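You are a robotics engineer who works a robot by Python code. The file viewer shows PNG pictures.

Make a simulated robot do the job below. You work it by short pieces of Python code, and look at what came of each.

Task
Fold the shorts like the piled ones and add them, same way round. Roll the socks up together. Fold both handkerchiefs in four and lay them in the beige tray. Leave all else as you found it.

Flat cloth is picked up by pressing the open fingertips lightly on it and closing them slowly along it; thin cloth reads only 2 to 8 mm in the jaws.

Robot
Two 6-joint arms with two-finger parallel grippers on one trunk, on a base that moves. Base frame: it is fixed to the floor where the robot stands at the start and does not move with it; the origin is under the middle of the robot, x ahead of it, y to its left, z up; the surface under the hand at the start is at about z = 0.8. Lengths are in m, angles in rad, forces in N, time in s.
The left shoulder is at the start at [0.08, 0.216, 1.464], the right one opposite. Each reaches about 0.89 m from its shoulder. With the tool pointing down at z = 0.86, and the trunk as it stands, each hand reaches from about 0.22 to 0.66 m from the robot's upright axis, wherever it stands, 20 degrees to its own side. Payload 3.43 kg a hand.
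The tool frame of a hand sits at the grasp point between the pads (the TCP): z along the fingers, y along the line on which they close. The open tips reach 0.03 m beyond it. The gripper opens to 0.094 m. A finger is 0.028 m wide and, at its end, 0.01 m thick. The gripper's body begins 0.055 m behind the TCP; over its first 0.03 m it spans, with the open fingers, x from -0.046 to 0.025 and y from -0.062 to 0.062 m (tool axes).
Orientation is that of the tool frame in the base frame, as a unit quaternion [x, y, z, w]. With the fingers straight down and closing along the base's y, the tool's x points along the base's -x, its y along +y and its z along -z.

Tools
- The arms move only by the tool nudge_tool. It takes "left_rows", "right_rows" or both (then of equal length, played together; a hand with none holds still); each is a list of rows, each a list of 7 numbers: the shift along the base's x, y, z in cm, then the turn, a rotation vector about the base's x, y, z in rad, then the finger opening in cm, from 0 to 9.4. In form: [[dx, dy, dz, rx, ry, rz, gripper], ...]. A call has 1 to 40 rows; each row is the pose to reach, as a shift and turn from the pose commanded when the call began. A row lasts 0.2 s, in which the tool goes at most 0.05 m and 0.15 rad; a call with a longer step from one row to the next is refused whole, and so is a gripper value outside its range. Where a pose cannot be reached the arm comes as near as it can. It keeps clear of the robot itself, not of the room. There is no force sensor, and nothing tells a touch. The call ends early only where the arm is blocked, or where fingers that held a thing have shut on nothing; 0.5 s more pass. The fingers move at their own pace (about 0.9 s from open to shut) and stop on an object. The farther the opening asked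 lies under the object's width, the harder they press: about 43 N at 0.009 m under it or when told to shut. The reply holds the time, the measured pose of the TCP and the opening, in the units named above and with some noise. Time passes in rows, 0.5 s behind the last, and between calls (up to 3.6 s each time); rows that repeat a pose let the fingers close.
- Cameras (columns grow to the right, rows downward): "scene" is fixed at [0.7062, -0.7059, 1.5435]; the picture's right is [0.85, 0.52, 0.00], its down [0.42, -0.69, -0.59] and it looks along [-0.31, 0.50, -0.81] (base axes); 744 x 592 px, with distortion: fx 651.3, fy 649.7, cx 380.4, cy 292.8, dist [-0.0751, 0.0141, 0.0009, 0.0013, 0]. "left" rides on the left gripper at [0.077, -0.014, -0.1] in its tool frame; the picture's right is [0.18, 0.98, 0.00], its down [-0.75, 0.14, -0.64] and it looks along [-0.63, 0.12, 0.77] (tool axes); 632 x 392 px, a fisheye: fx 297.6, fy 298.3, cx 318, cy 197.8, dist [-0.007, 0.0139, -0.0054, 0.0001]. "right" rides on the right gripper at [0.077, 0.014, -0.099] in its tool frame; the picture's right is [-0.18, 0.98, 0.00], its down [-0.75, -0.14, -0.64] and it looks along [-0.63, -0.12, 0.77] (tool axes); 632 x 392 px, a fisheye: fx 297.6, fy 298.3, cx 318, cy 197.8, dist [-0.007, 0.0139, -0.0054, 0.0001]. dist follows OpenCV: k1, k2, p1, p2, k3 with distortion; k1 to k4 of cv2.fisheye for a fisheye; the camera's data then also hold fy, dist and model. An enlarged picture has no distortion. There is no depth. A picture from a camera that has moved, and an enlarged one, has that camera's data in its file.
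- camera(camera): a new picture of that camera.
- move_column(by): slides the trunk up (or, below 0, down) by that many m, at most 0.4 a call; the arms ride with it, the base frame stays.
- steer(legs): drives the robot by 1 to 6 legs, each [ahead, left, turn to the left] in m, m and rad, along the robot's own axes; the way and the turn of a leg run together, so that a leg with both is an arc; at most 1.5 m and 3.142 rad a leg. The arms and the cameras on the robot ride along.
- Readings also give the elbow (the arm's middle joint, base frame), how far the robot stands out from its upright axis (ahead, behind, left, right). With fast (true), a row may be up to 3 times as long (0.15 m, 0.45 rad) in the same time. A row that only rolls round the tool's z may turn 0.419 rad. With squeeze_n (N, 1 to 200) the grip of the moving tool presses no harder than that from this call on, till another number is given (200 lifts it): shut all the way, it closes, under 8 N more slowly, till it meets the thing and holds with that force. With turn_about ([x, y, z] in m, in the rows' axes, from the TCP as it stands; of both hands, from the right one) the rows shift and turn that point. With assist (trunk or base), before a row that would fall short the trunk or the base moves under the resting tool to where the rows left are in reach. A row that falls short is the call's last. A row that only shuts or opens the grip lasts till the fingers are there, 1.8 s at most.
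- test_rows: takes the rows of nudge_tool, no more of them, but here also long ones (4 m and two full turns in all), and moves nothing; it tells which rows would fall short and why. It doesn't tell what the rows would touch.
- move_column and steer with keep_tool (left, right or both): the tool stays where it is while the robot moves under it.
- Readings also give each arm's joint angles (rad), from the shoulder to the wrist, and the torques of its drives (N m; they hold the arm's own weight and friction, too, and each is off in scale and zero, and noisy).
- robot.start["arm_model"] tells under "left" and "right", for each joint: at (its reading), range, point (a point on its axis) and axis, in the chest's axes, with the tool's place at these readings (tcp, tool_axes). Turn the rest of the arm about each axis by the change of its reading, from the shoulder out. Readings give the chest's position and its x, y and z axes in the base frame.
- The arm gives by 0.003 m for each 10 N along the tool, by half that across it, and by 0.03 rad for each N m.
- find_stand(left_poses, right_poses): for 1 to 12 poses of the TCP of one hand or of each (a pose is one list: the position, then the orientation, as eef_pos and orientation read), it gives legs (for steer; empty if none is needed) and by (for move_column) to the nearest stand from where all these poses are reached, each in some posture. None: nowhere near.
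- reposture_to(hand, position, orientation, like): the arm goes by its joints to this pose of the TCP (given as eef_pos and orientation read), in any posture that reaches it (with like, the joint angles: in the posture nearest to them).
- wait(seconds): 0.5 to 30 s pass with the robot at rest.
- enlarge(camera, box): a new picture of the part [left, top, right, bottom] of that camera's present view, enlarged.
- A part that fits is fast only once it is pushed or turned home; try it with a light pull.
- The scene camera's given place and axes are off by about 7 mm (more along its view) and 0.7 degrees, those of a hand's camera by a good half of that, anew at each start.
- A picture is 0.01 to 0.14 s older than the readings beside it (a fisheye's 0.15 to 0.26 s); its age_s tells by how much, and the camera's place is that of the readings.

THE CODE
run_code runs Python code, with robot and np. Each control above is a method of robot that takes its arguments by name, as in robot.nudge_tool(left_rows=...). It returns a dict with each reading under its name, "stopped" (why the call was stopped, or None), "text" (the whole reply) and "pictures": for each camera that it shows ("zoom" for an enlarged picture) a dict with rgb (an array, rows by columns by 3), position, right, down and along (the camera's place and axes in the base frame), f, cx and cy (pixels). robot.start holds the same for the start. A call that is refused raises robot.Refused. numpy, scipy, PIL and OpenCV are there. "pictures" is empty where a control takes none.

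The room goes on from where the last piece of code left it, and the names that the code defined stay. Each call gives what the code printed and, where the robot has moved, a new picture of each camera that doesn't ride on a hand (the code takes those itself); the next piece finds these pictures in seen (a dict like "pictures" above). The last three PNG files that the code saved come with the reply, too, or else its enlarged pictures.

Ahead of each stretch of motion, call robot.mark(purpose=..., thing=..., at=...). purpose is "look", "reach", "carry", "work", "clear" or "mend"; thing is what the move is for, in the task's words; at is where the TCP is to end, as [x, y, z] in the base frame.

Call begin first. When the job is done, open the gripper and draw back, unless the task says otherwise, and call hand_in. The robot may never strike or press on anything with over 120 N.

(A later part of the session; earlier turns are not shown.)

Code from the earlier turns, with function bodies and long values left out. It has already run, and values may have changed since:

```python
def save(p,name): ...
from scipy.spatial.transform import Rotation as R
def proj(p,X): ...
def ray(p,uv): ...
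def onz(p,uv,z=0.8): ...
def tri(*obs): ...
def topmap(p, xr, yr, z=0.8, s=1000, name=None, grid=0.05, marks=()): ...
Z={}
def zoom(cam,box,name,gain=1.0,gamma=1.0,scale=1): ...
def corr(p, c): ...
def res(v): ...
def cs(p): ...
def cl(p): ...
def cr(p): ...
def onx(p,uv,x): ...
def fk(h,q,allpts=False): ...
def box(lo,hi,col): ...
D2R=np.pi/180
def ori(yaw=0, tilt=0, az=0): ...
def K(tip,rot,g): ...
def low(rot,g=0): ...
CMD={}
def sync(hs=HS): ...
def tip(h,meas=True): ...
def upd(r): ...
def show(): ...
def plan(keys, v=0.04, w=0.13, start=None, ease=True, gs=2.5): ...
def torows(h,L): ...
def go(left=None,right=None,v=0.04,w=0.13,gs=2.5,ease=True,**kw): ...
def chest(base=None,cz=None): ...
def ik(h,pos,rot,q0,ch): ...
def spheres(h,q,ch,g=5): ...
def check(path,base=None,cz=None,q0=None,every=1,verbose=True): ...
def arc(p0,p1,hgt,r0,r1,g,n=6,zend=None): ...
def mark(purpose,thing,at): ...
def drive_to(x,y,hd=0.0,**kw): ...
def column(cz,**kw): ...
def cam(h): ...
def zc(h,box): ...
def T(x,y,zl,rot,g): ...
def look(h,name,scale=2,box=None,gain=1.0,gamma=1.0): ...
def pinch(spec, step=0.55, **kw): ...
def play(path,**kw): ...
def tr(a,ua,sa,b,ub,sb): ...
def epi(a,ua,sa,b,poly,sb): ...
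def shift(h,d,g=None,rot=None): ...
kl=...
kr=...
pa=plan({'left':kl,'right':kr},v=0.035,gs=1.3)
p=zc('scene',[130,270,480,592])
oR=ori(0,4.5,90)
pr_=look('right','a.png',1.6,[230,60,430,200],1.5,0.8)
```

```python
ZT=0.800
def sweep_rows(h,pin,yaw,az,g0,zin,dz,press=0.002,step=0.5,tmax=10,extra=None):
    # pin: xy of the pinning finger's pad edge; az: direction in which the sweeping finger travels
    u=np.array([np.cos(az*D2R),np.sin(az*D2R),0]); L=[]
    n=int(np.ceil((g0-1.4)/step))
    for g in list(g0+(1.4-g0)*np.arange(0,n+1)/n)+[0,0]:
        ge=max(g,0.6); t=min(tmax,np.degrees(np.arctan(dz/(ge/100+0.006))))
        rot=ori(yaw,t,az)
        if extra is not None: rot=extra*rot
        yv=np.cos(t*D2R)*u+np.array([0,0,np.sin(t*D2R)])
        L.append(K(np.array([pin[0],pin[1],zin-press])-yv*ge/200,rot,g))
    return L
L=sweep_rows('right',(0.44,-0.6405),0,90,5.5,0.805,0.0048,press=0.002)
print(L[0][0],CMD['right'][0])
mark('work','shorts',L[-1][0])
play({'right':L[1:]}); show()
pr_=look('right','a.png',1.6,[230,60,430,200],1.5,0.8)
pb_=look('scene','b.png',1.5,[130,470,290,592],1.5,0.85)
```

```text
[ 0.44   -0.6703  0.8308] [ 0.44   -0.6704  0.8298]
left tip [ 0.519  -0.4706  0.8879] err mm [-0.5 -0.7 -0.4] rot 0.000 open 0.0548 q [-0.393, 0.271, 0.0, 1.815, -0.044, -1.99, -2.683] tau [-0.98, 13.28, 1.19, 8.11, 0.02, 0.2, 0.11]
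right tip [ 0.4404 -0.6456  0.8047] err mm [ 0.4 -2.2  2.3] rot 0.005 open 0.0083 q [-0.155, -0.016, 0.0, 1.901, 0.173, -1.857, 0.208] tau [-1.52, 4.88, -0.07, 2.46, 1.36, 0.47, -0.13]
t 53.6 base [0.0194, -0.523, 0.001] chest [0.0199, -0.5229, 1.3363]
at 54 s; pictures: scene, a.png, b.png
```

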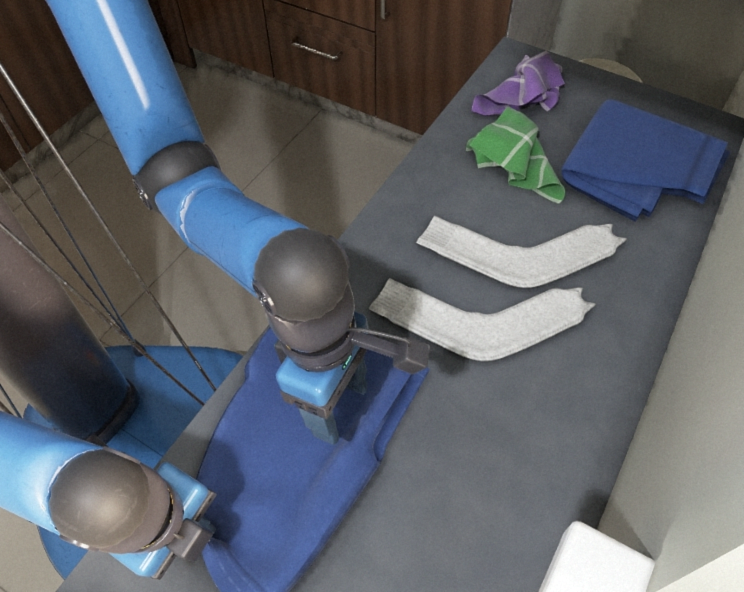

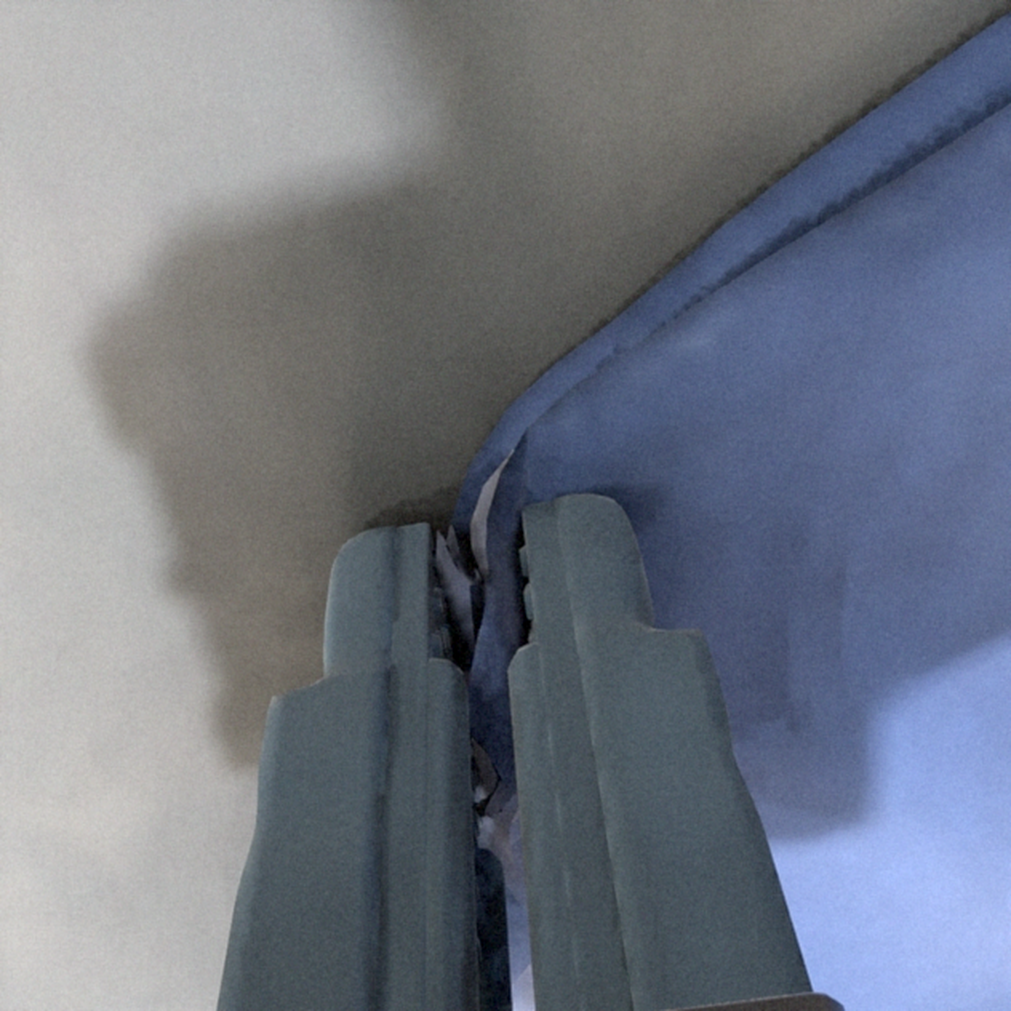

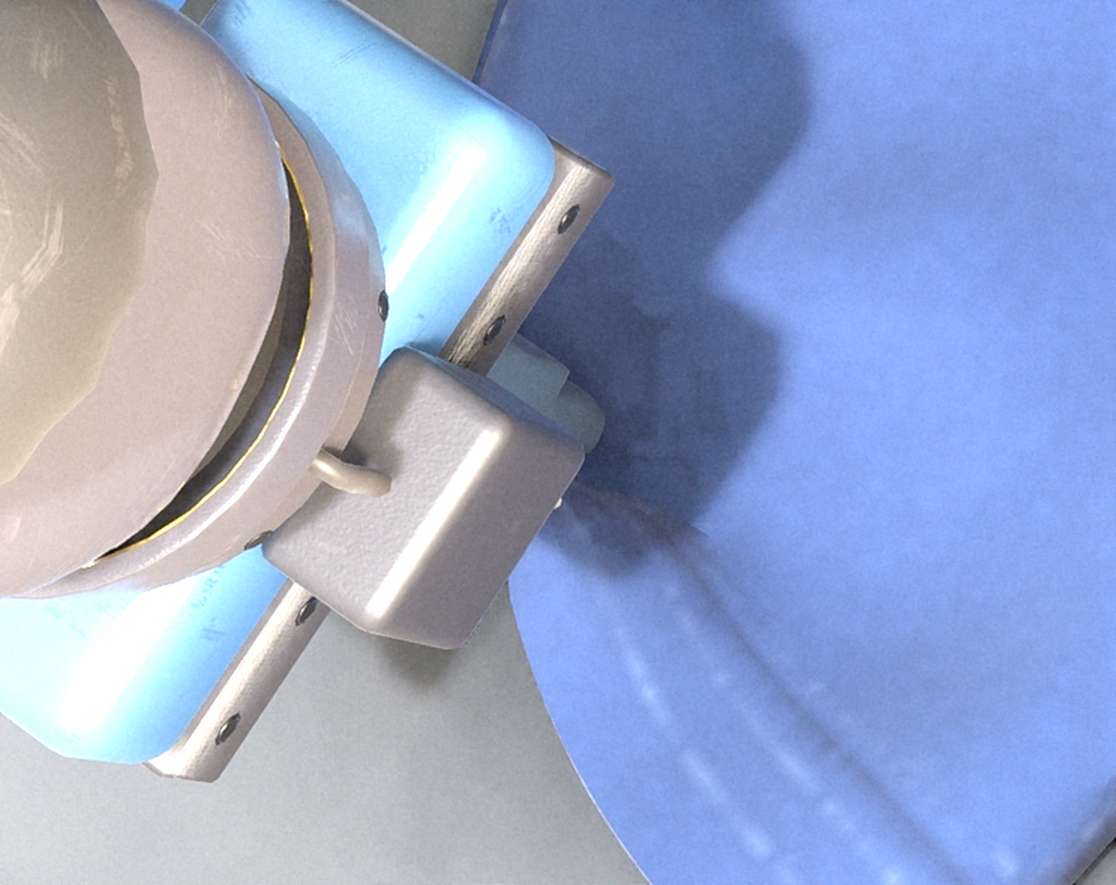

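```python
oRt=ori(0,27,12)
kr=[K((0.44,-0.644,0.810),ori(0,17,25),0),K((0.44,-0.644,0.813),oRt,0)]
oL=ori(-180,4.5,90)
kl=[K((0.545,-0.56,0.872),ori(-179,4,30),5.5),T(0.55,-0.665,0.84,oL,5.5)]
pa=plan({'left':kl,'right':kr},v=0.03); q=check(pa,every=1)
L=sweep_rows('left',(0.548,-0.647),-180,90,5.5,0.805,0.0048)
check({'left':L,'right':[kr[-1]]*len(L)},q0=q,every=4)
```

```text
0 | l [-0.42  0.31  1.76 -0.05 -1.98 -2.67] e0.000 wall0.196 sill0.15 tab0.164 | r [-0.17 -0.04  1.93  0.16 -1.81  0.21] e0.000 wall0.328 sill0.28 tab0.075 | gap 0.092
 1 | l [-0.47  0.36  1.66 -0.06 -1.95 -2.65] e0.000 wall0.184 sill0.13 tab0.159 | r [-0.19 -0.09  1.98  0.13 -1.74  0.22] e0.000 wall0.338 sill0.30 tab0.077 | gap 0.082
 2 | l [-0.51  0.42  1.55 -0.06 -1.92 -2.62] e0.000 wall0.175 sill0.12 tab0.153 | r [-0.21 -0.14  2.03  0.09 -1.66  0.23] e0.000 wall0.347 sill0.31 tab0.079 | gap 0.079
 3 | l [-0.56  0.47  1.44 -0.06 -1.89 -2.59] e0.000 wall0.169 sill0.11 tab0.147 | r [-0.23 -0.19  2.06  0.05 -1.58  0.24] e0.000 wall0.356 sill0.32 tab0.079 | gap 0.072
 4 | l [-0.60  0.53  1.33 -0.07 -1.85 -2.55] e0.000 wall0.164 sill0.11 tab0.140 | r [-0.25 -0.22  2.08  0.03 -1.52  0.25] e0.000 wall0.362 sill0.32 tab0.079 | gap 0.066
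 5 | l [-0.64  0.60  1.19 -0.06 -1.81 -2.51] e0.000 wall0.161 sill0.11 tab0.132 | r [-0.27 -0.25  2.10  0.00 -1.46  0.27] e0.000 wall0.367 sill0.33 tab0.078 | gap 0.055
 6 | l [-0.68  0.68  1.03 -0.06 -1.74 -2.47] e0.000 wall0.157 sill0.11 tab0.123 | r [-0.29 -0.28  2.11 -0.02 -1.39  0.29] e0.000 wall0.367 sill0.33 tab0.077 | gap 0.047
 7 | l [-0.70  0.72  0.92 -0.06 -1.70 -2.45] e0.000 wall0.156 sill0.11 tab0.118 | r [-0.30 -0.29  2.12 -0.04 -1.35  0.30] e0.000 wall0.367 sill0.34 tab0.076 | gap 0.044
 0 | l [-0.71  0.77  0.70 -0.06 -1.52 -2.43] e0.000 wall0.158 sill0.13 tab0.076 | r [-0.30 -0.29  2.12 -0.04 -1.35  0.30] e0.000 wall0.367 sill0.34 tab0.076 | gap 0.034
 4 | l [-0.71  0.77  0.71 -0.08 -1.55 -2.43] e0.000 wall0.158 sill0.13 tab0.074 | r [-0.30 -0.29  2.12 -0.04 -1.35  0.30] e0.000 wall0.367 sill0.34 tab0.076 | gap 0.034
 8 | l [-0.72  0.79  0.66 -0.13 -1.56 -2.42] e0.000 wall0.158 sill0.13 tab0.072 | r [-0.30 -0.29  2.12 -0.04 -1.35  0.30] e0.000 wall0.367 sill0.34 tab0.076 | gap 0.033
11 | l [-0.71  0.77  0.71 -0.13 -1.59 -2.43] e0.000 wall0.158 sill0.13 tab0.073 | r [-0.30 -0.29  2.12 -0.04 -1.35  0.30] e0.000 wall0.367 sill0.34 tab0.076 | gap 0.034
at 54 s; pictures: none, as the robot has not moved
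```

```python
mark('reach','shorts',(0.548,-0.67,0.833))
play(pa); show()
pl_=look('left','b.png',1.5,[100,0,540,260])
topmap(pl_,(0.40,0.62),(-0.76,-0.57),z=0.808,s=4000,name='a.png',grid=0.01)
```

```text
left tip [ 0.5498 -0.6649  0.8427] err mm [-0.2  0.1 -0.2] rot 0.007 open 0.0548 q [-0.7, 0.719, 0.0, 0.934, -0.065, -1.7, -2.45] tau [-0.56, 20.33, 1.03, 8.69, 0.04, 0.05, 0.03]
right tip [ 0.4396 -0.644   0.8131] err mm [-0.4  0.   0.1] rot 0.005 open 0.0076 q [-0.295, -0.297, 0.0, 2.121, -0.038, -1.358, 0.298] tau [0.17, 3.0, -0.12, 4.8, -0.05, 0.84, -0.18]
t 55.8 base [0.0193, -0.5229, 0.001] chest [0.0202, -0.5219, 1.3363]
at 56 s; pictures: scene, b.png, a.png
```

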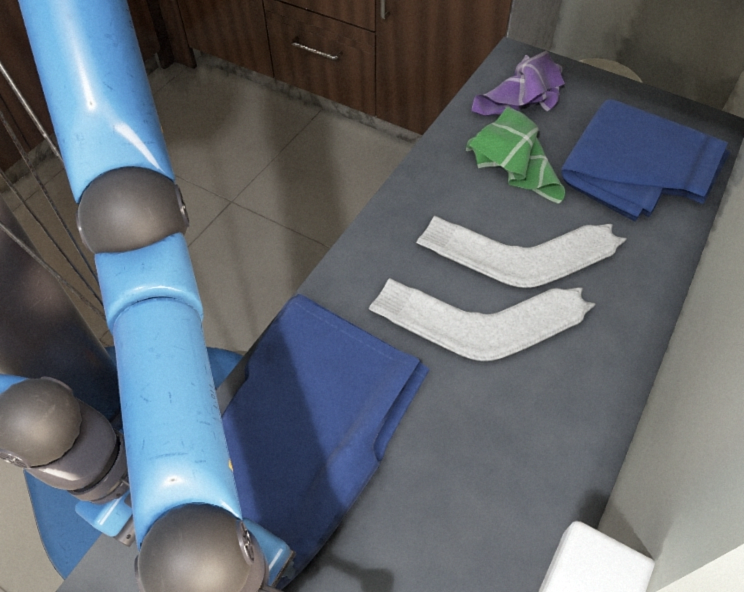

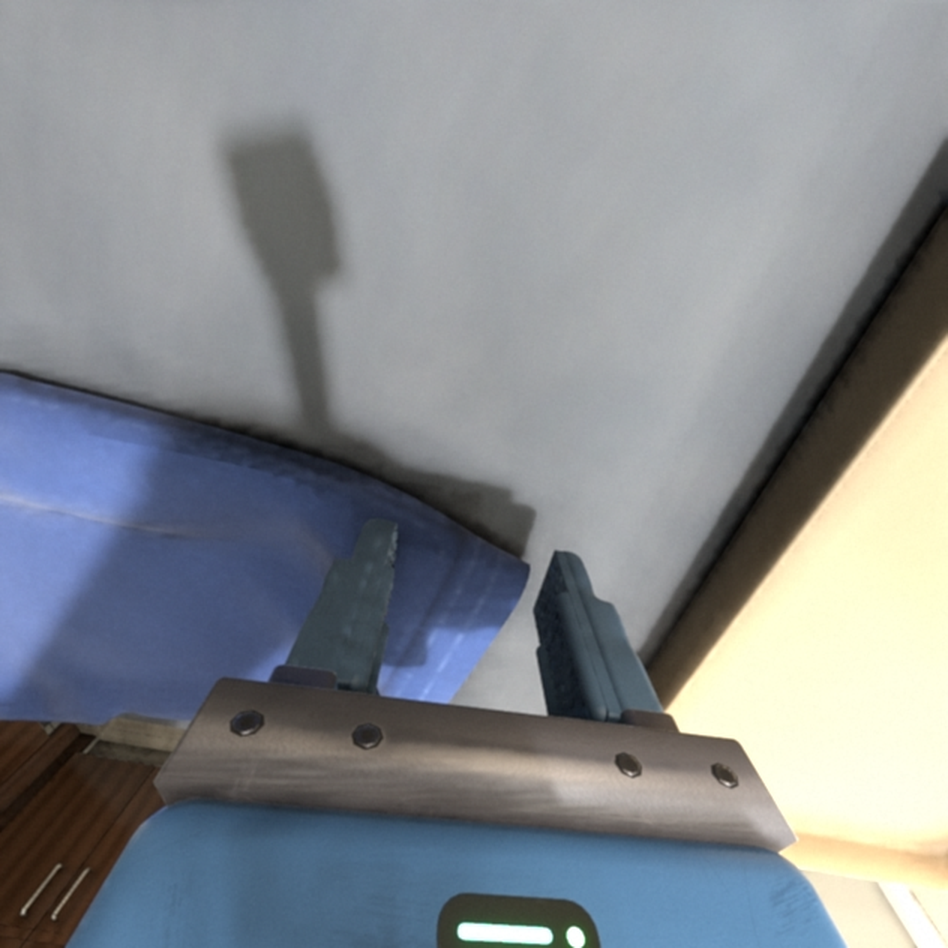

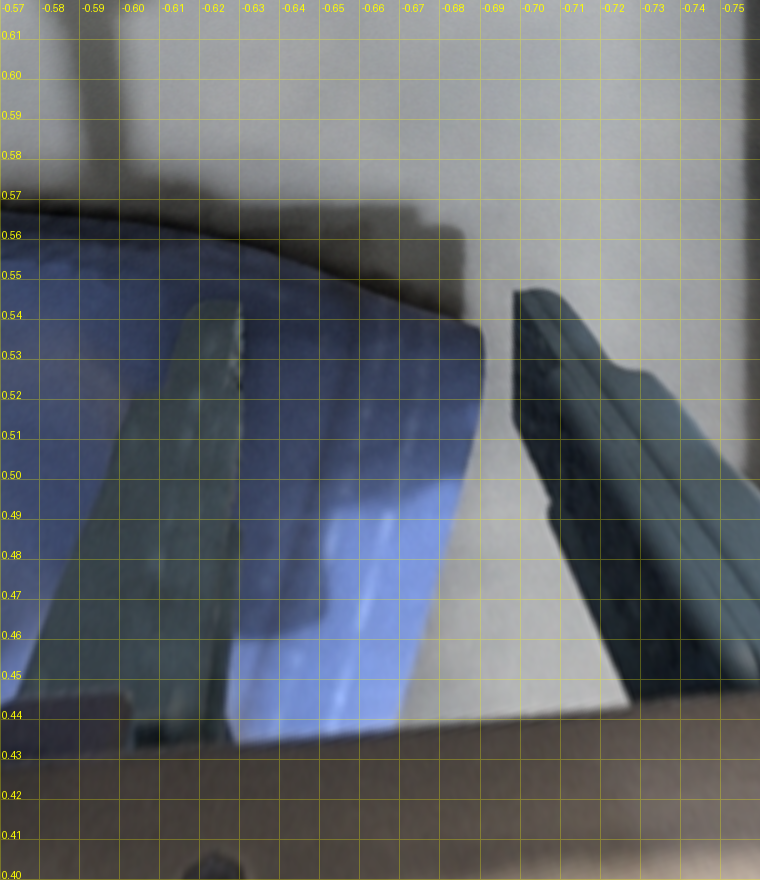

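```python
L=sweep_rows('left',(0.535,-0.649),-193,77,5.5,0.8052,0.0052,press=0.002)
up=lambda k,dz:(k[0]+[0,0,dz],k[1],k[2])
oRt=ori(0,33,10)
kr=[K((0.44,-0.644,0.8135),ori(0,31,11),0),K((0.44,-0.644,0.814),oRt,0)]
pa=plan({'left':[up(L[0],0.016),L[0]],'right':kr},v=[0.02,0.008]); q=check(pa,every=2)
play(pa); show()
print('lowest',tip('left')[2]-low(L[0][1],5.5))
pl_=look('left','a.png',1.6,[200,60,420,200],1.3,0.8)
```

```text
0 | l [-0.71  0.71  0.93 -0.06 -1.68 -2.50] e0.000 wall0.165 sill0.12 tab0.109 | r [-0.30 -0.31  2.12 -0.05 -1.33  0.30] e0.000 wall0.368 sill0.34 tab0.075 | gap 0.039
 2 | l [-0.74  0.69  0.89 -0.07 -1.62 -2.63] e0.000 wall0.179 sill0.15 tab0.086 | r [-0.31 -0.34  2.13 -0.07 -1.24  0.32] e0.000 wall0.368 sill0.35 tab0.072 | gap 0.033
 4 | l [-0.74  0.69  0.85 -0.07 -1.58 -2.63] e0.000 wall0.179 sill0.15 tab0.075 | r [-0.32 -0.36  2.13 -0.09 -1.20  0.33] e0.000 wall0.368 sill0.35 tab0.071 | gap 0.036
left tip [ 0.5294 -0.6769  0.8037] err mm [ 0.5 -1.2  2.9] rot 0.009 open 0.0548 q [-0.744, 0.695, 0.0, 0.853, -0.08, -1.592, -2.627] tau [-0.18, 15.8, 1.07, 6.67, 0.15, 0.18, 0.14]
right tip [ 0.4392 -0.6443  0.8138] err mm [-0.8 -0.3 -0.2] rot 0.004 open 0.0076 q [-0.321, -0.358, 0.0, 2.131, -0.084, -1.206, 0.33] tau [0.16, 1.17, -0.13, 4.42, 0.14, 0.63, -0.2]
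t 57.0 base [0.0194, -0.523, 0.001] chest [0.0193, -0.5225, 1.3365]
lowest 0.8005440230531626
at 57 s; pictures: scene, a.png
```

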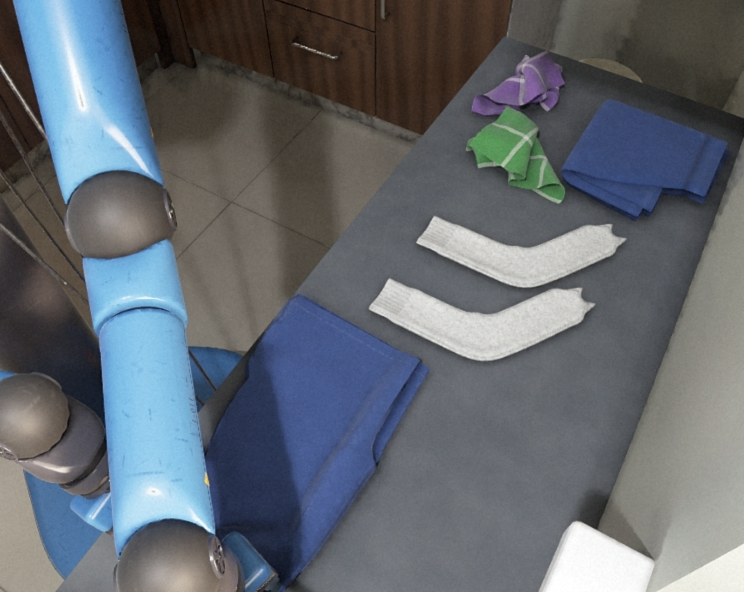

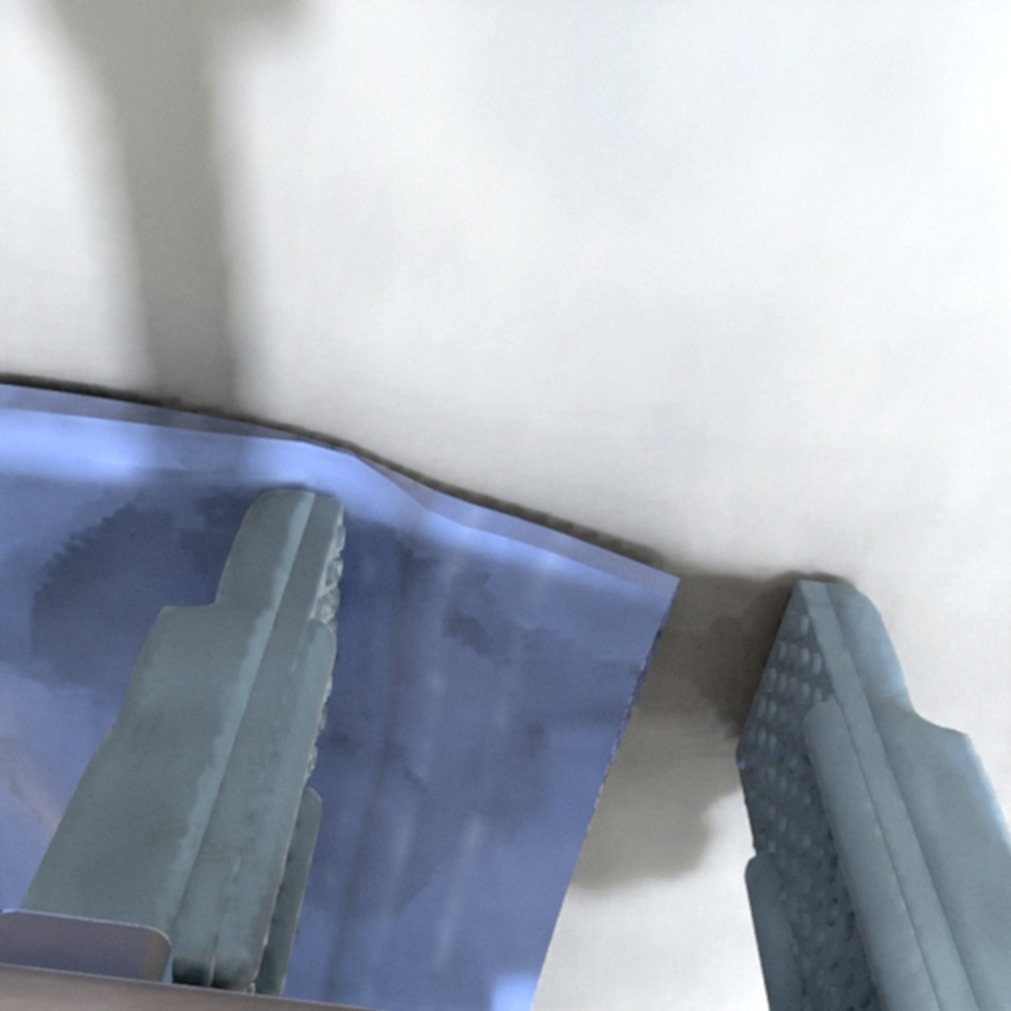

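```python
mark('work','shorts',L[-1][0])
play({'left':L[1:]}); show()
pl_=look('left','a.png',1.6,[200,60,420,200],1.3,0.8)
def fwd(t): return R.from_rotvec([0,-t*D2R,0])
def pair(c,turn,sep,vL,vR,t,g=0,back=0):
    # c: middle of the two tips; turn: 0 = left hand on +x, 90 = left hand on +y
    u=np.array([np.cos(turn*D2R),np.sin(turn*D2R),0]); c=np.array(c,float)
    return K(c+u*sep/2,fwd(t)*ori(-180+turn,vL,turn+180),g),K(c-u*sep/2,fwd(t)*ori(turn,vR,turn),g)
W=[pair((0.495,-0.63,0.86),8,0.097,0,24,6),pair((0.52,-0.58,0.96),25,0.1,2,12,18),pair((0.57,-0.54,1.08),55,0.102,5,7,32),pair((0.62,-0.52,1.16),82,0.103,6,6,44),pair((0.66,-0.515,1.19),90,0.103,6,6,46)]
pa=plan({'left':[w[0] for w in W],'right':[w[1] for w in W]},v=0.03,w=0.11); q=check(pa,every=2)
print(robot.test_rows(left_rows=torows('left',pa['left']),right_rows=torows('right',pa['right']))['text'])
```

```text
left tip [ 0.5344 -0.6553  0.8068] err mm [ 0.1 -3.4  4.1] rot 0.005 open 0.0079 q [-0.74, 0.688, 0.0, 0.867, -0.155, -1.639, -2.63] tau [1.46, 13.45, 1.12, 5.29, -0.66, -0.09, 0.05]
right tip [ 0.4389 -0.6446  0.8137] err mm [-1.1 -0.6 -0.3] rot 0.007 open 0.0076 q [-0.321, -0.358, 0.0, 2.131, -0.082, -1.208, 0.33] tau [0.24, 0.94, -0.03, 4.5, 0.0, 0.6, -0.19]
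t 59.4 base [0.0194, -0.523, 0.001] chest [0.0191, -0.5228, 1.3363]
 0 | l [-0.73  0.65  0.94 -0.14 -1.65 -2.60] e0.000 wall0.176 sill0.14 tab0.080 | r [-0.33 -0.35  2.14 -0.09 -1.23  0.31] e0.000 wall0.368 sill0.35 tab0.076 | gap 0.037
 2 | l [-0.68  0.56  1.19 -0.09 -1.73 -2.47] e0.000 wall0.178 sill0.13 tab0.112 | r [-0.35 -0.31  2.19 -0.11 -1.35  0.25] e0.000 wall0.364 sill0.34 tab0.101 | gap 0.035
 4 | l [-0.64  0.50  1.41 -0.08 -1.80 -2.34] e0.000 wall0.184 sill0.13 tab0.148 | r [-0.37 -0.25  2.25 -0.12 -1.49  0.16] e0.000 wall0.358 sill0.32 tab0.134 | gap 0.036
 6 | l [-0.59  0.46  1.62 -0.11 -1.89 -2.27] e0.000 wall0.191 sill0.13 tab0.186 | r [-0.40 -0.13  2.32 -0.12 -1.68  0.02] e0.000 wall0.344 sill0.30 tab0.176 | gap 0.029
 8 | l [-0.54  0.46  1.78 -0.14 -1.96 -2.19] e0.000 wall0.198 sill0.14 tab0.190 | r [-0.42  0.01  2.35 -0.13 -1.85 -0.14] e0.000 wall0.327 sill0.27 tab0.226 | gap 0.027
10 | l [-0.48  0.48  1.91 -0.14 -2.01 -2.07] e0.001 wall0.208 sill0.16 tab0.198 | r [-0.43  0.14  2.37 -0.16 -1.95 -0.37] e0.000 wall0.303 sill0.25 tab0.263 | gap 0.027
12 | l [-0.44  0.50  2.00 -0.15 -2.01 -1.94] e0.006 wall0.208 sill0.15 tab0.178 | r [-0.42  0.27  2.35 -0.16 -2.01 -0.60] e0.001 wall0.275 sill0.22 tab0.260 | gap 0.026
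14 | l [-0.40  0.53  2.07 -0.14 -2.01 -1.79] e0.005 wall0.197 sill0.14 tab0.184 | r [-0.41  0.37  2.31 -0.18 -2.01 -0.83] e0.004 wall0.248 sill0.19 tab0.218 | gap 0.025
16 | l [-0.37  0.56  2.12 -0.14 -2.01 -1.64] e0.001 wall0.190 sill0.15 tab0.191 | r [-0.41  0.47  2.26 -0.20 -2.01 -1.05] e0.000 wall0.221 sill0.17 tab0.173 | gap 0.024
18 | l [-0.35  0.60  2.13 -0.15 -1.97 -1.49] e0.000 wall0.175 sill0.15 tab0.200 | r [-0.38  0.57  2.17 -0.18 -1.96 -1.26] e0.000 wall0.186 sill0.14 tab0.194 | gap 0.024
20 | l [-0.32  0.67  2.06 -0.14 -1.93 -1.39] e0.000 wall0.147 sill0.14 tab0.218 | r [-0.36  0.68  2.04 -0.16 -1.92 -1.38] e0.000 wall0.147 sill0.12 tab0.219 | gap 0.023
left hand would fall short: row 12, 13, 14, 15, 16 (row 12: joint 5 at its end (1 is at the shoulder); short by 0.01 m and 0.035 rad; another posture of the arm reaches the last pose; with assist the robot looks for a place from which the rows are in reach)
right hand would fall short: row 14, 15 (row 14: joint 5 at its end (1 is at the shoulder); short by 0.013 m and 0.052 rad; the last pose is in reach with the trunk moved by 0.05 m; with assist the robot looks for a place from which the rows are in reach)
at 59 s; pictures: scene, a.png
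```

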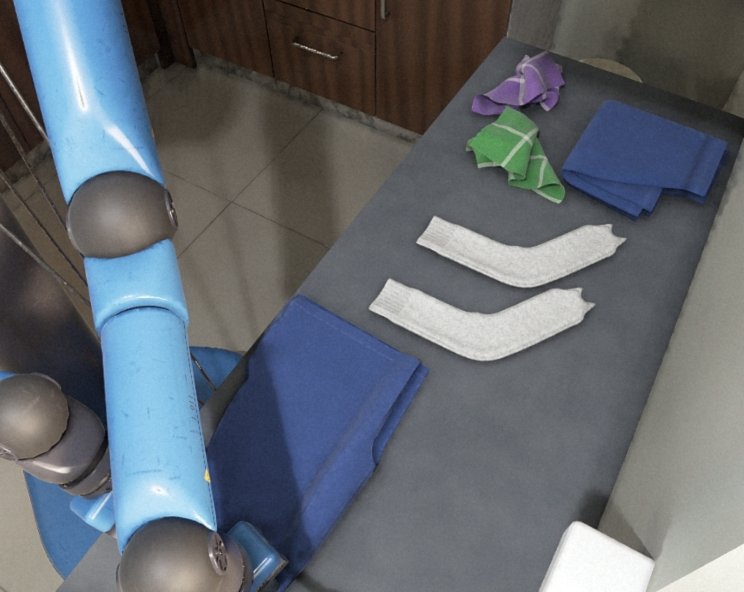

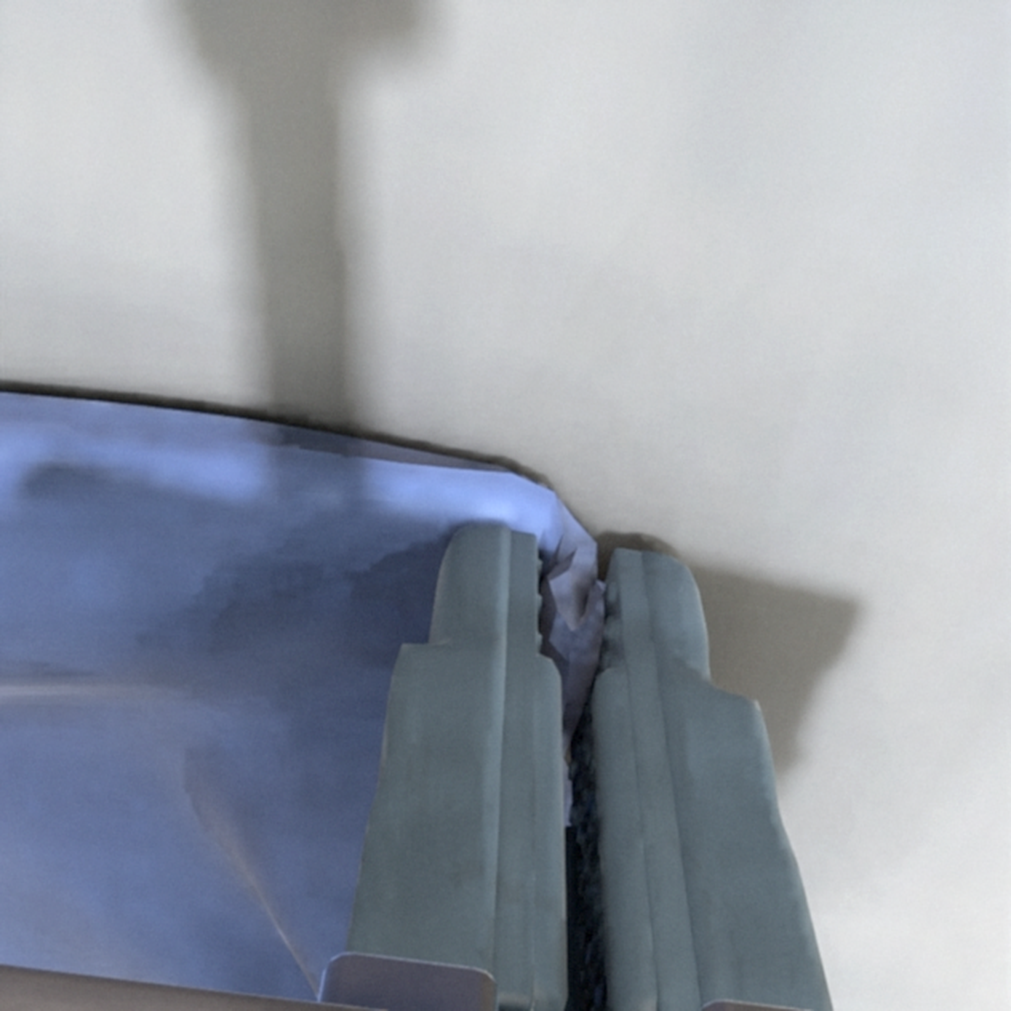

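```python
mark('carry','shorts',(0.64,-0.515,1.21))
column(1.39)
W=[pair((0.50,-0.62,0.90),10,0.097,0,23,8),pair((0.525,-0.58,0.975),27,0.1,2,12,19),pair((0.57,-0.54,1.08),55,0.102,5,7,32),pair((0.62,-0.52,1.16),82,0.103,6,6,42),pair((0.66,-0.515,1.19),90,0.103,6,6,42)]
pa=plan({'left':[w[0] for w in W],'right':[w[1] for w in W]},v=0.03,w=0.11); q=check(pa,every=4)
play(pa); show()
look('left','a.png',1.5,[0,0,632,300]);look('right','b.png',1.5,[0,0,632,300])
```

```text
0 | l [-0.73  0.66  0.92 -0.14 -1.64 -2.59] e0.000 wall0.176 sill0.12 tab0.129 | r [-0.33 -0.35  2.13 -0.09 -1.22  0.31] e0.000 wall0.368 sill0.33 tab0.126 | gap 0.037
 4 | l [-0.63  0.47  1.39 -0.09 -1.73 -2.34] e0.000 wall0.184 sill0.13 tab0.180 | r [-0.38 -0.26  2.18 -0.13 -1.40  0.17] e0.000 wall0.354 sill0.32 tab0.165 | gap 0.038
 8 | l [-0.52  0.40  1.77 -0.14 -1.85 -2.12] e0.000 wall0.201 sill0.15 tab0.249 | r [-0.41 -0.03  2.28 -0.13 -1.72 -0.23] e0.000 wall0.314 sill0.26 tab0.250 | gap 0.027
12 | l [-0.42  0.43  1.98 -0.14 -1.90 -1.85] e0.000 wall0.205 sill0.15 tab0.242 | r [-0.41  0.20  2.28 -0.15 -1.86 -0.68] e0.000 wall0.263 sill0.21 tab0.293 | gap 0.025
16 | l [-0.36  0.47  2.10 -0.13 -1.88 -1.54] e0.000 wall0.184 sill0.15 tab0.225 | r [-0.39  0.41  2.19 -0.17 -1.87 -1.13] e0.000 wall0.204 sill0.15 tab0.244 | gap 0.024
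19 | l [-0.32  0.59  2.02 -0.11 -1.87 -1.37] e0.000 wall0.146 sill0.14 tab0.251 | r [-0.35  0.60  2.00 -0.14 -1.87 -1.35] e0.000 wall0.146 sill0.12 tab0.253 | gap 0.023
left tip [ 0.6599 -0.4633  1.19  ] err mm [-0.1  0.2  0. ] rot 0.006 open 0.0067 q [-0.318, 0.588, 0.0, 2.023, -0.117, -1.878, -1.374] tau [-0.57, 17.21, 1.08, 6.84, 0.08, 1.0, 0.09]
right tip [ 0.6596 -0.5674  1.1904] err mm [-0.4 -0.9  0.4] rot 0.008 open 0.0067 q [-0.344, 0.59, 0.0, 2.012, -0.127, -1.862, -1.353] tau [0.05, 14.42, -0.2, 3.74, -0.17, 1.54, -0.22]
t 65.4 base [0.0193, -0.5229, 0.001] chest [0.0201, -0.5222, 1.3898]
at 66 s; pictures: scene, a.png, b.png
```

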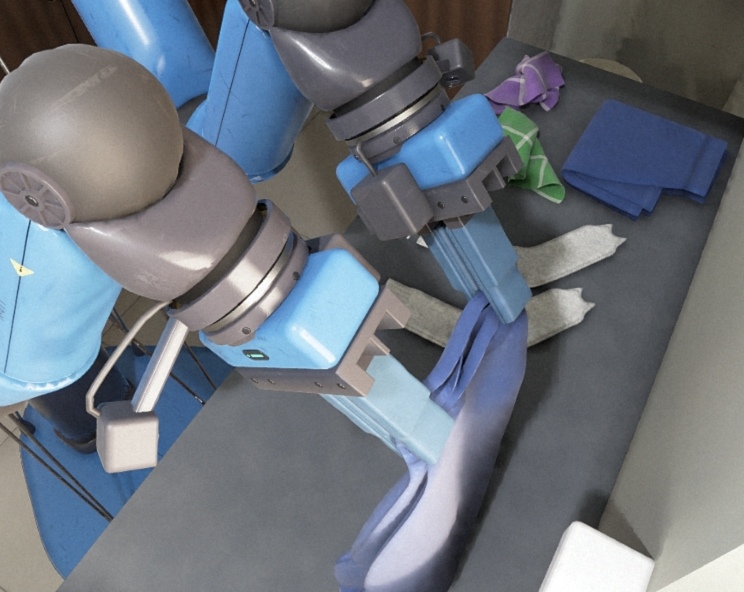

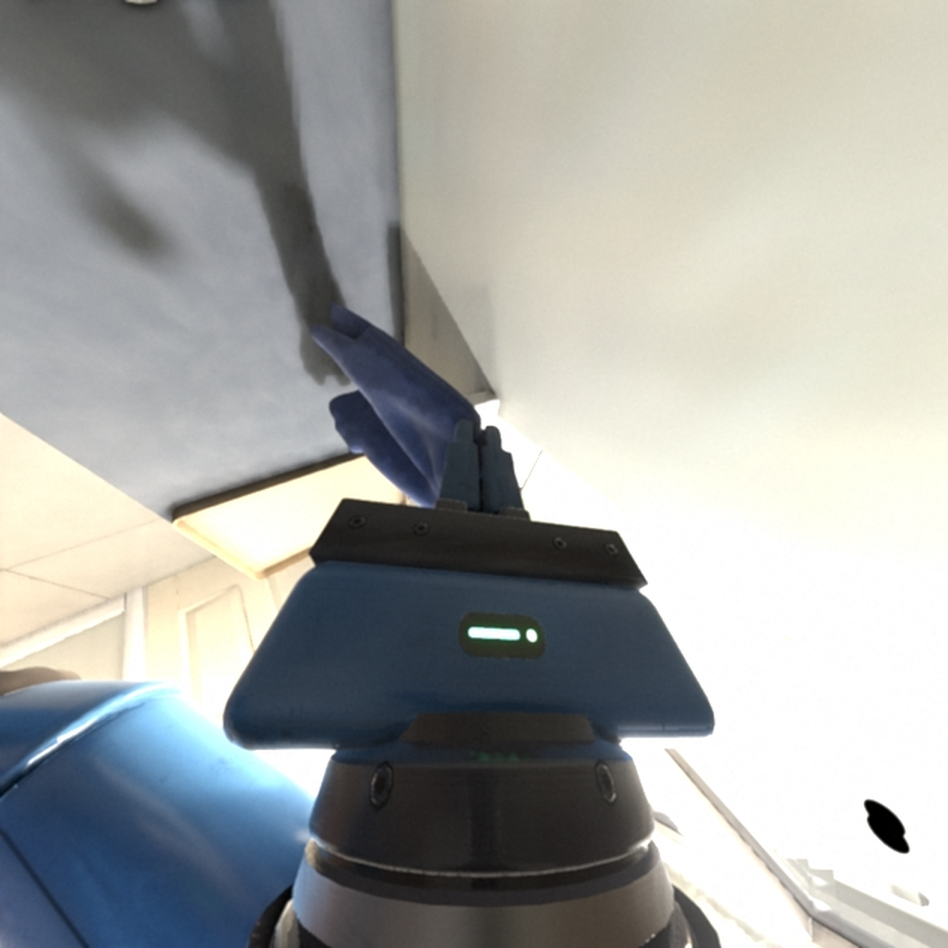

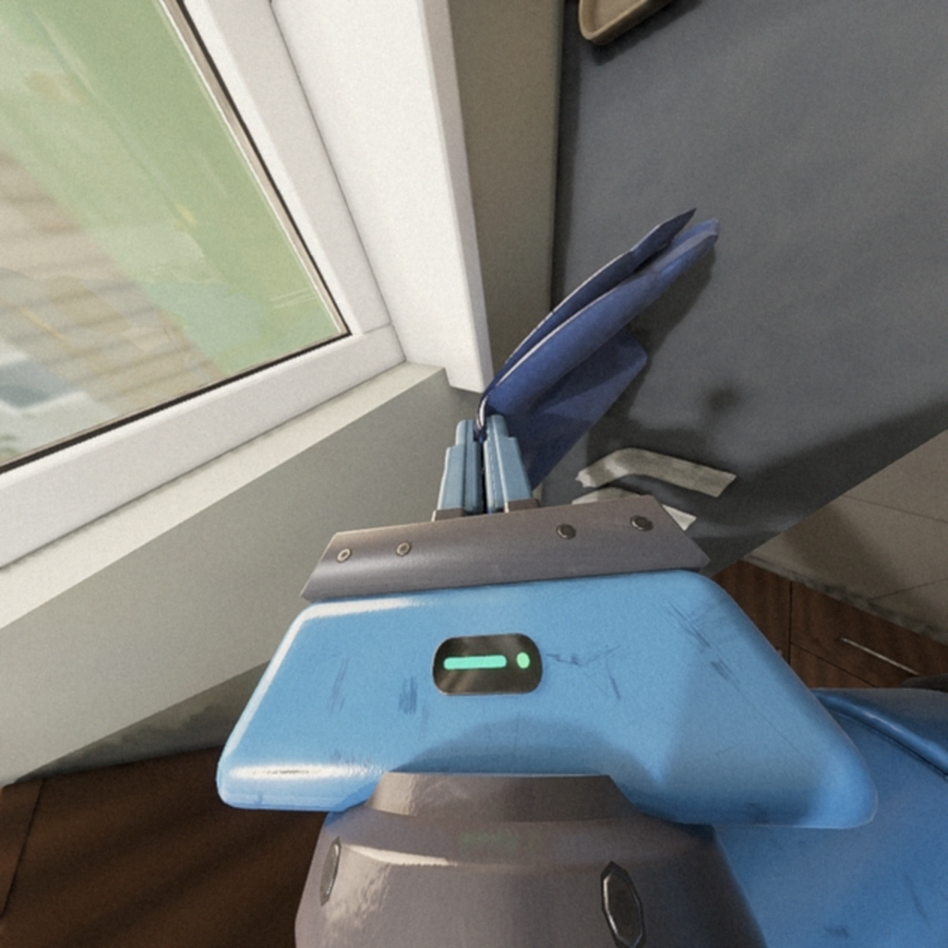

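```python
pl_=look('left','a.png',1.6,[60,0,330,220],1.8,0.8)
pr_=look('right','b.png',1.6,[300,0,600,200],1.6,0.8)
ps_=look('scene','c.png',1.5,[300,260,600,592],1.5,0.85)
```

```text
at 69 s; pictures: a.png, b.png, c.png
```

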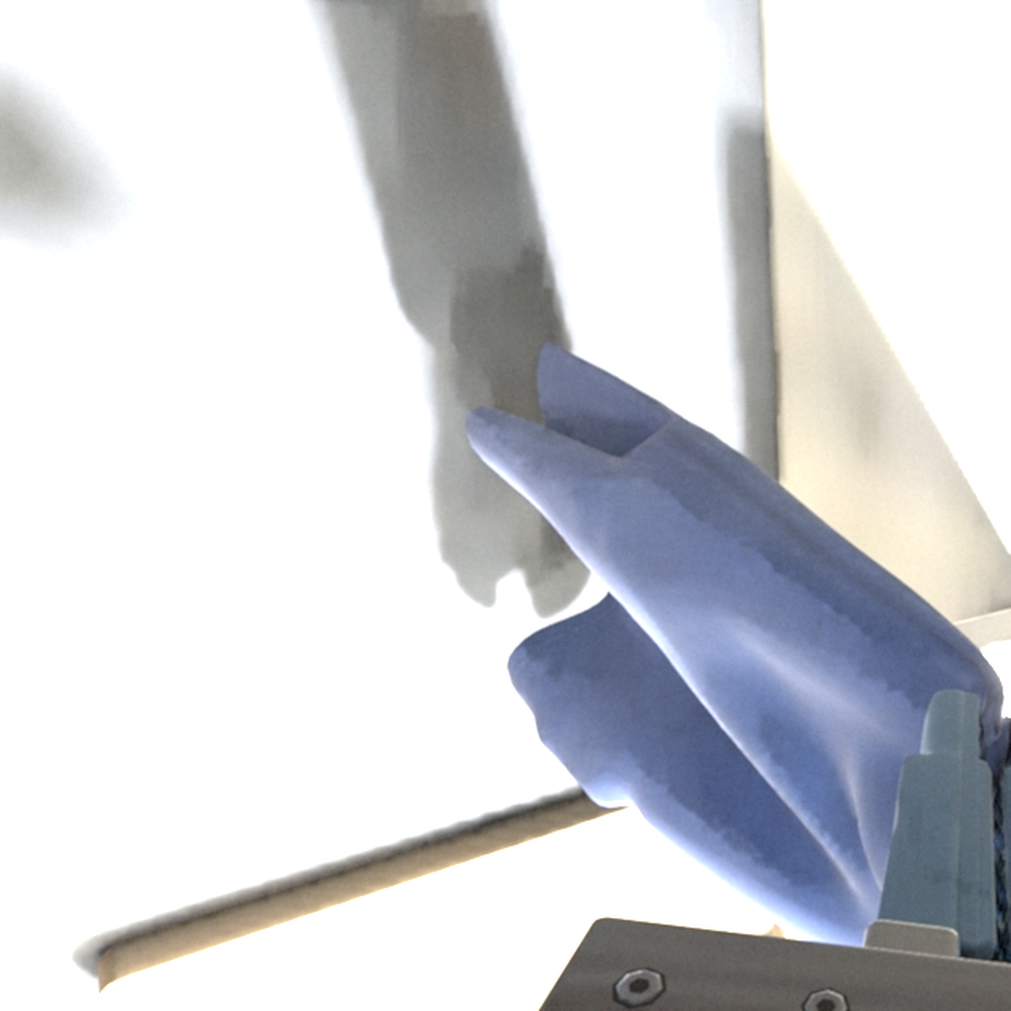

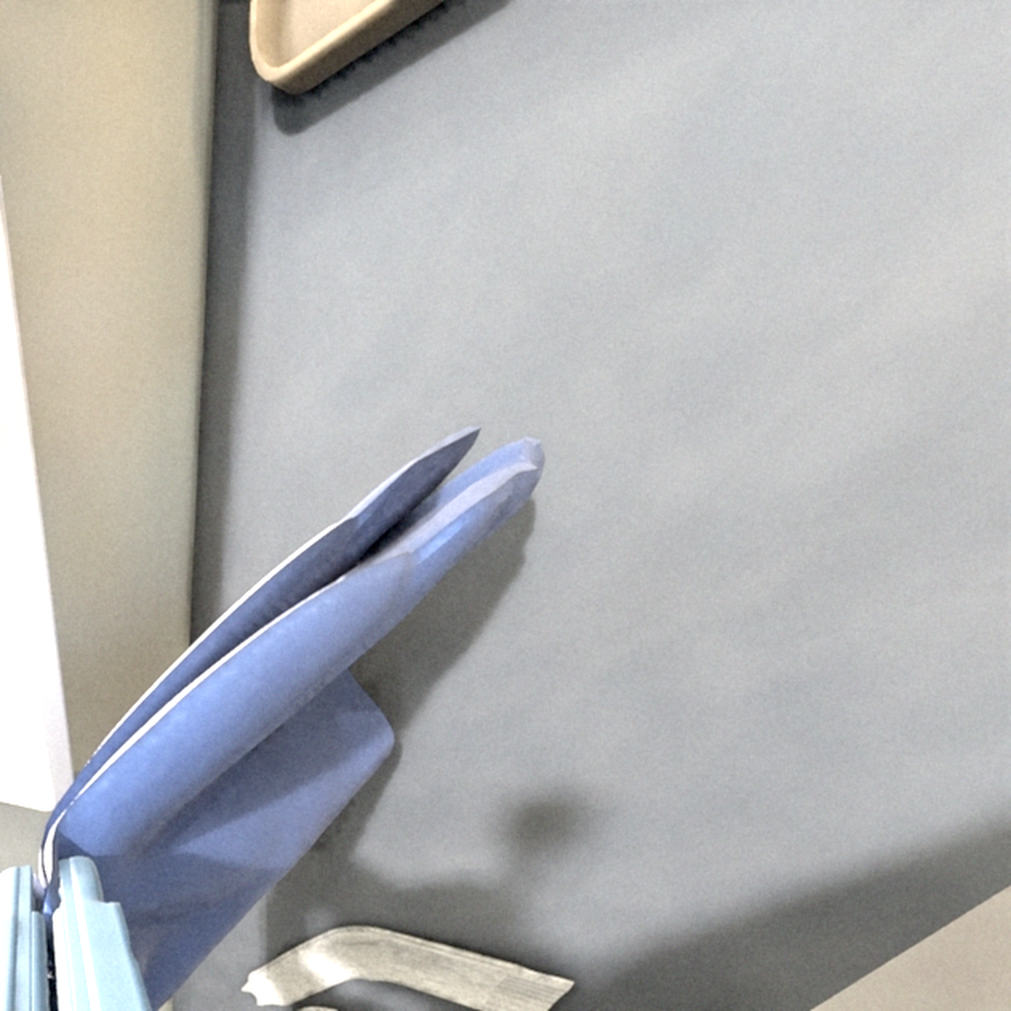

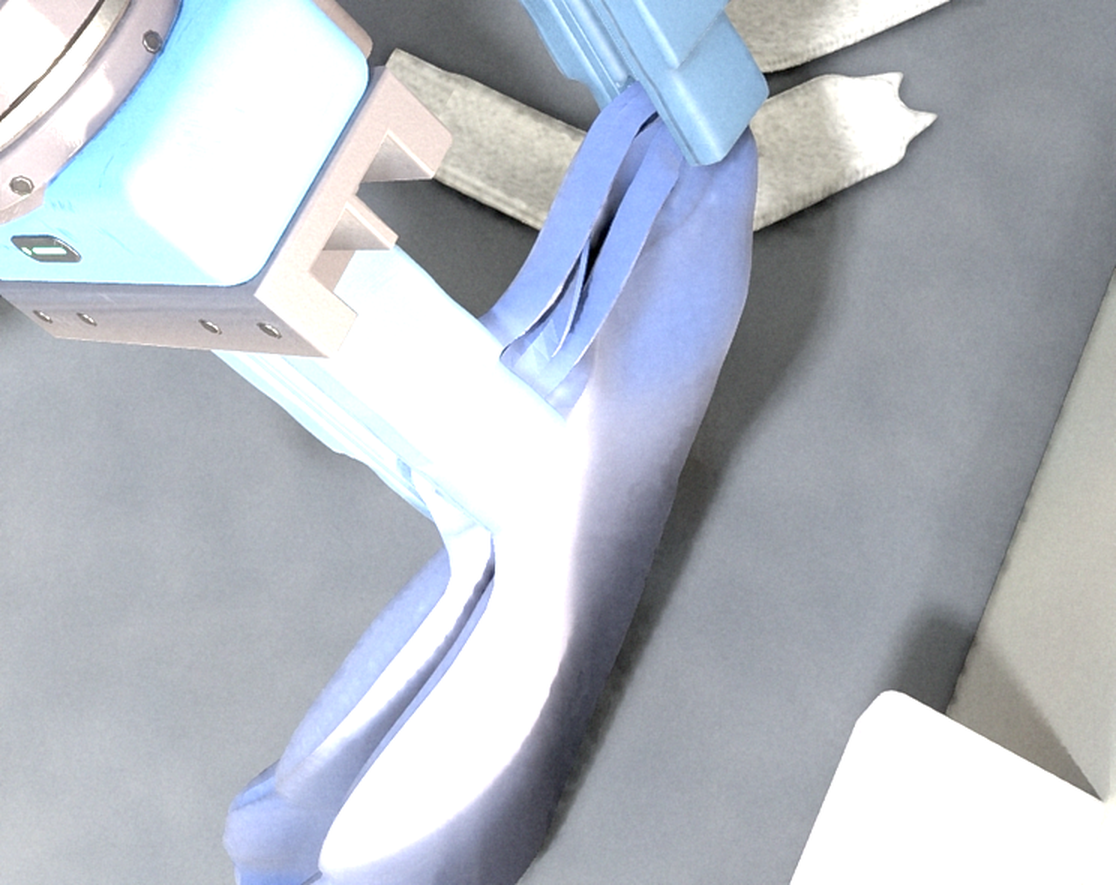

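```python
print('outer',tr(pl_,(512,665),1.6,pr_,(537,447),1.6))
print('inner',tr(pl_,(472,413),1.6,pr_,(393,742),1.6))
S1z=cs(Z['pile'])
for n,uv in[('w seam',(675,241)),('w out',(578,442)),('fold seam',(222,87)),('fold out',(47,352)),('hem1',(378,503)),('hem2',(327,521))]:
    print(n,onz(S1z,uv,0.826))
```

```text
outer (array([ 0.6126, -0.6312,  0.8301]), np.float64(0.0036))
inner (array([ 0.629 , -0.4914,  0.8458]), np.float64(0.0068))
w seam [0.7889 0.2957 0.826 ]
w out [0.7842 0.1485 0.826 ]
fold seam [0.5788 0.2934 0.826 ]
fold out [0.5743 0.0834 0.826 ]
hem1 [0.723  0.0715 0.826 ]
hem2 [0.7082 0.051  0.826 ]
at 69 s; pictures: none, as the robot has not moved
```

```python
mark('carry','shorts',(0.75,0.277,1.235))
w=pair((0.735,-0.515,1.225),90,0.105,6,6,42)
pa=plan({'left':[w[0]],'right':[w[1]]},v=0.03); check(pa,every=4)
if play(pa):
    drive_to(0.02,0.218)
show()
pl_=look('left','a.png',1.5,[0,0,632,300]);pr_=look('right','b.png',1.5,[0,0,632,300])
ps_=look('scene','c.png',1.5,[500,0,744,240],1.5,0.85)
```

```text
0 | l [-0.30  0.66  1.93 -0.10 -1.85 -1.38] e0.000 wall0.121 sill0.13 tab0.267 | r [-0.33  0.66  1.91 -0.12 -1.84 -1.36] e0.000 wall0.121 sill0.11 tab0.269 | gap 0.024
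 2 | l [-0.27  0.79  1.73 -0.08 -1.79 -1.39] e0.000 wall0.071 sill0.13 tab0.303 | r [-0.30  0.80  1.72 -0.10 -1.78 -1.37] e0.000 wall0.071 sill0.11 tab0.305 | gap 0.025
left tip [0.7417 0.255  1.2246] err mm [0. 0. 0.] rot 0.000 open 0.0067 q [-0.269, 0.787, 0.0, 1.74, -0.08, -1.792, -1.395] tau [-1.53, 21.04, 0.91, 7.35, -0.09, 0.93, 0.15]
right tip [0.7401 0.1495 1.2252] err mm [0. 0. 0.] rot 0.000 open 0.0067 q [-0.293, 0.789, 0.0, 1.733, -0.089, -1.778, -1.372] tau [0.62, 17.62, -0.22, 4.01, -0.22, 1.43, -0.26]
t 74.7 base [0.0241, 0.2029, -0.013] chest [0.0266, 0.2039, 1.3898]
at 77 s; pictures: scene, a.png, b.png, c.png
```

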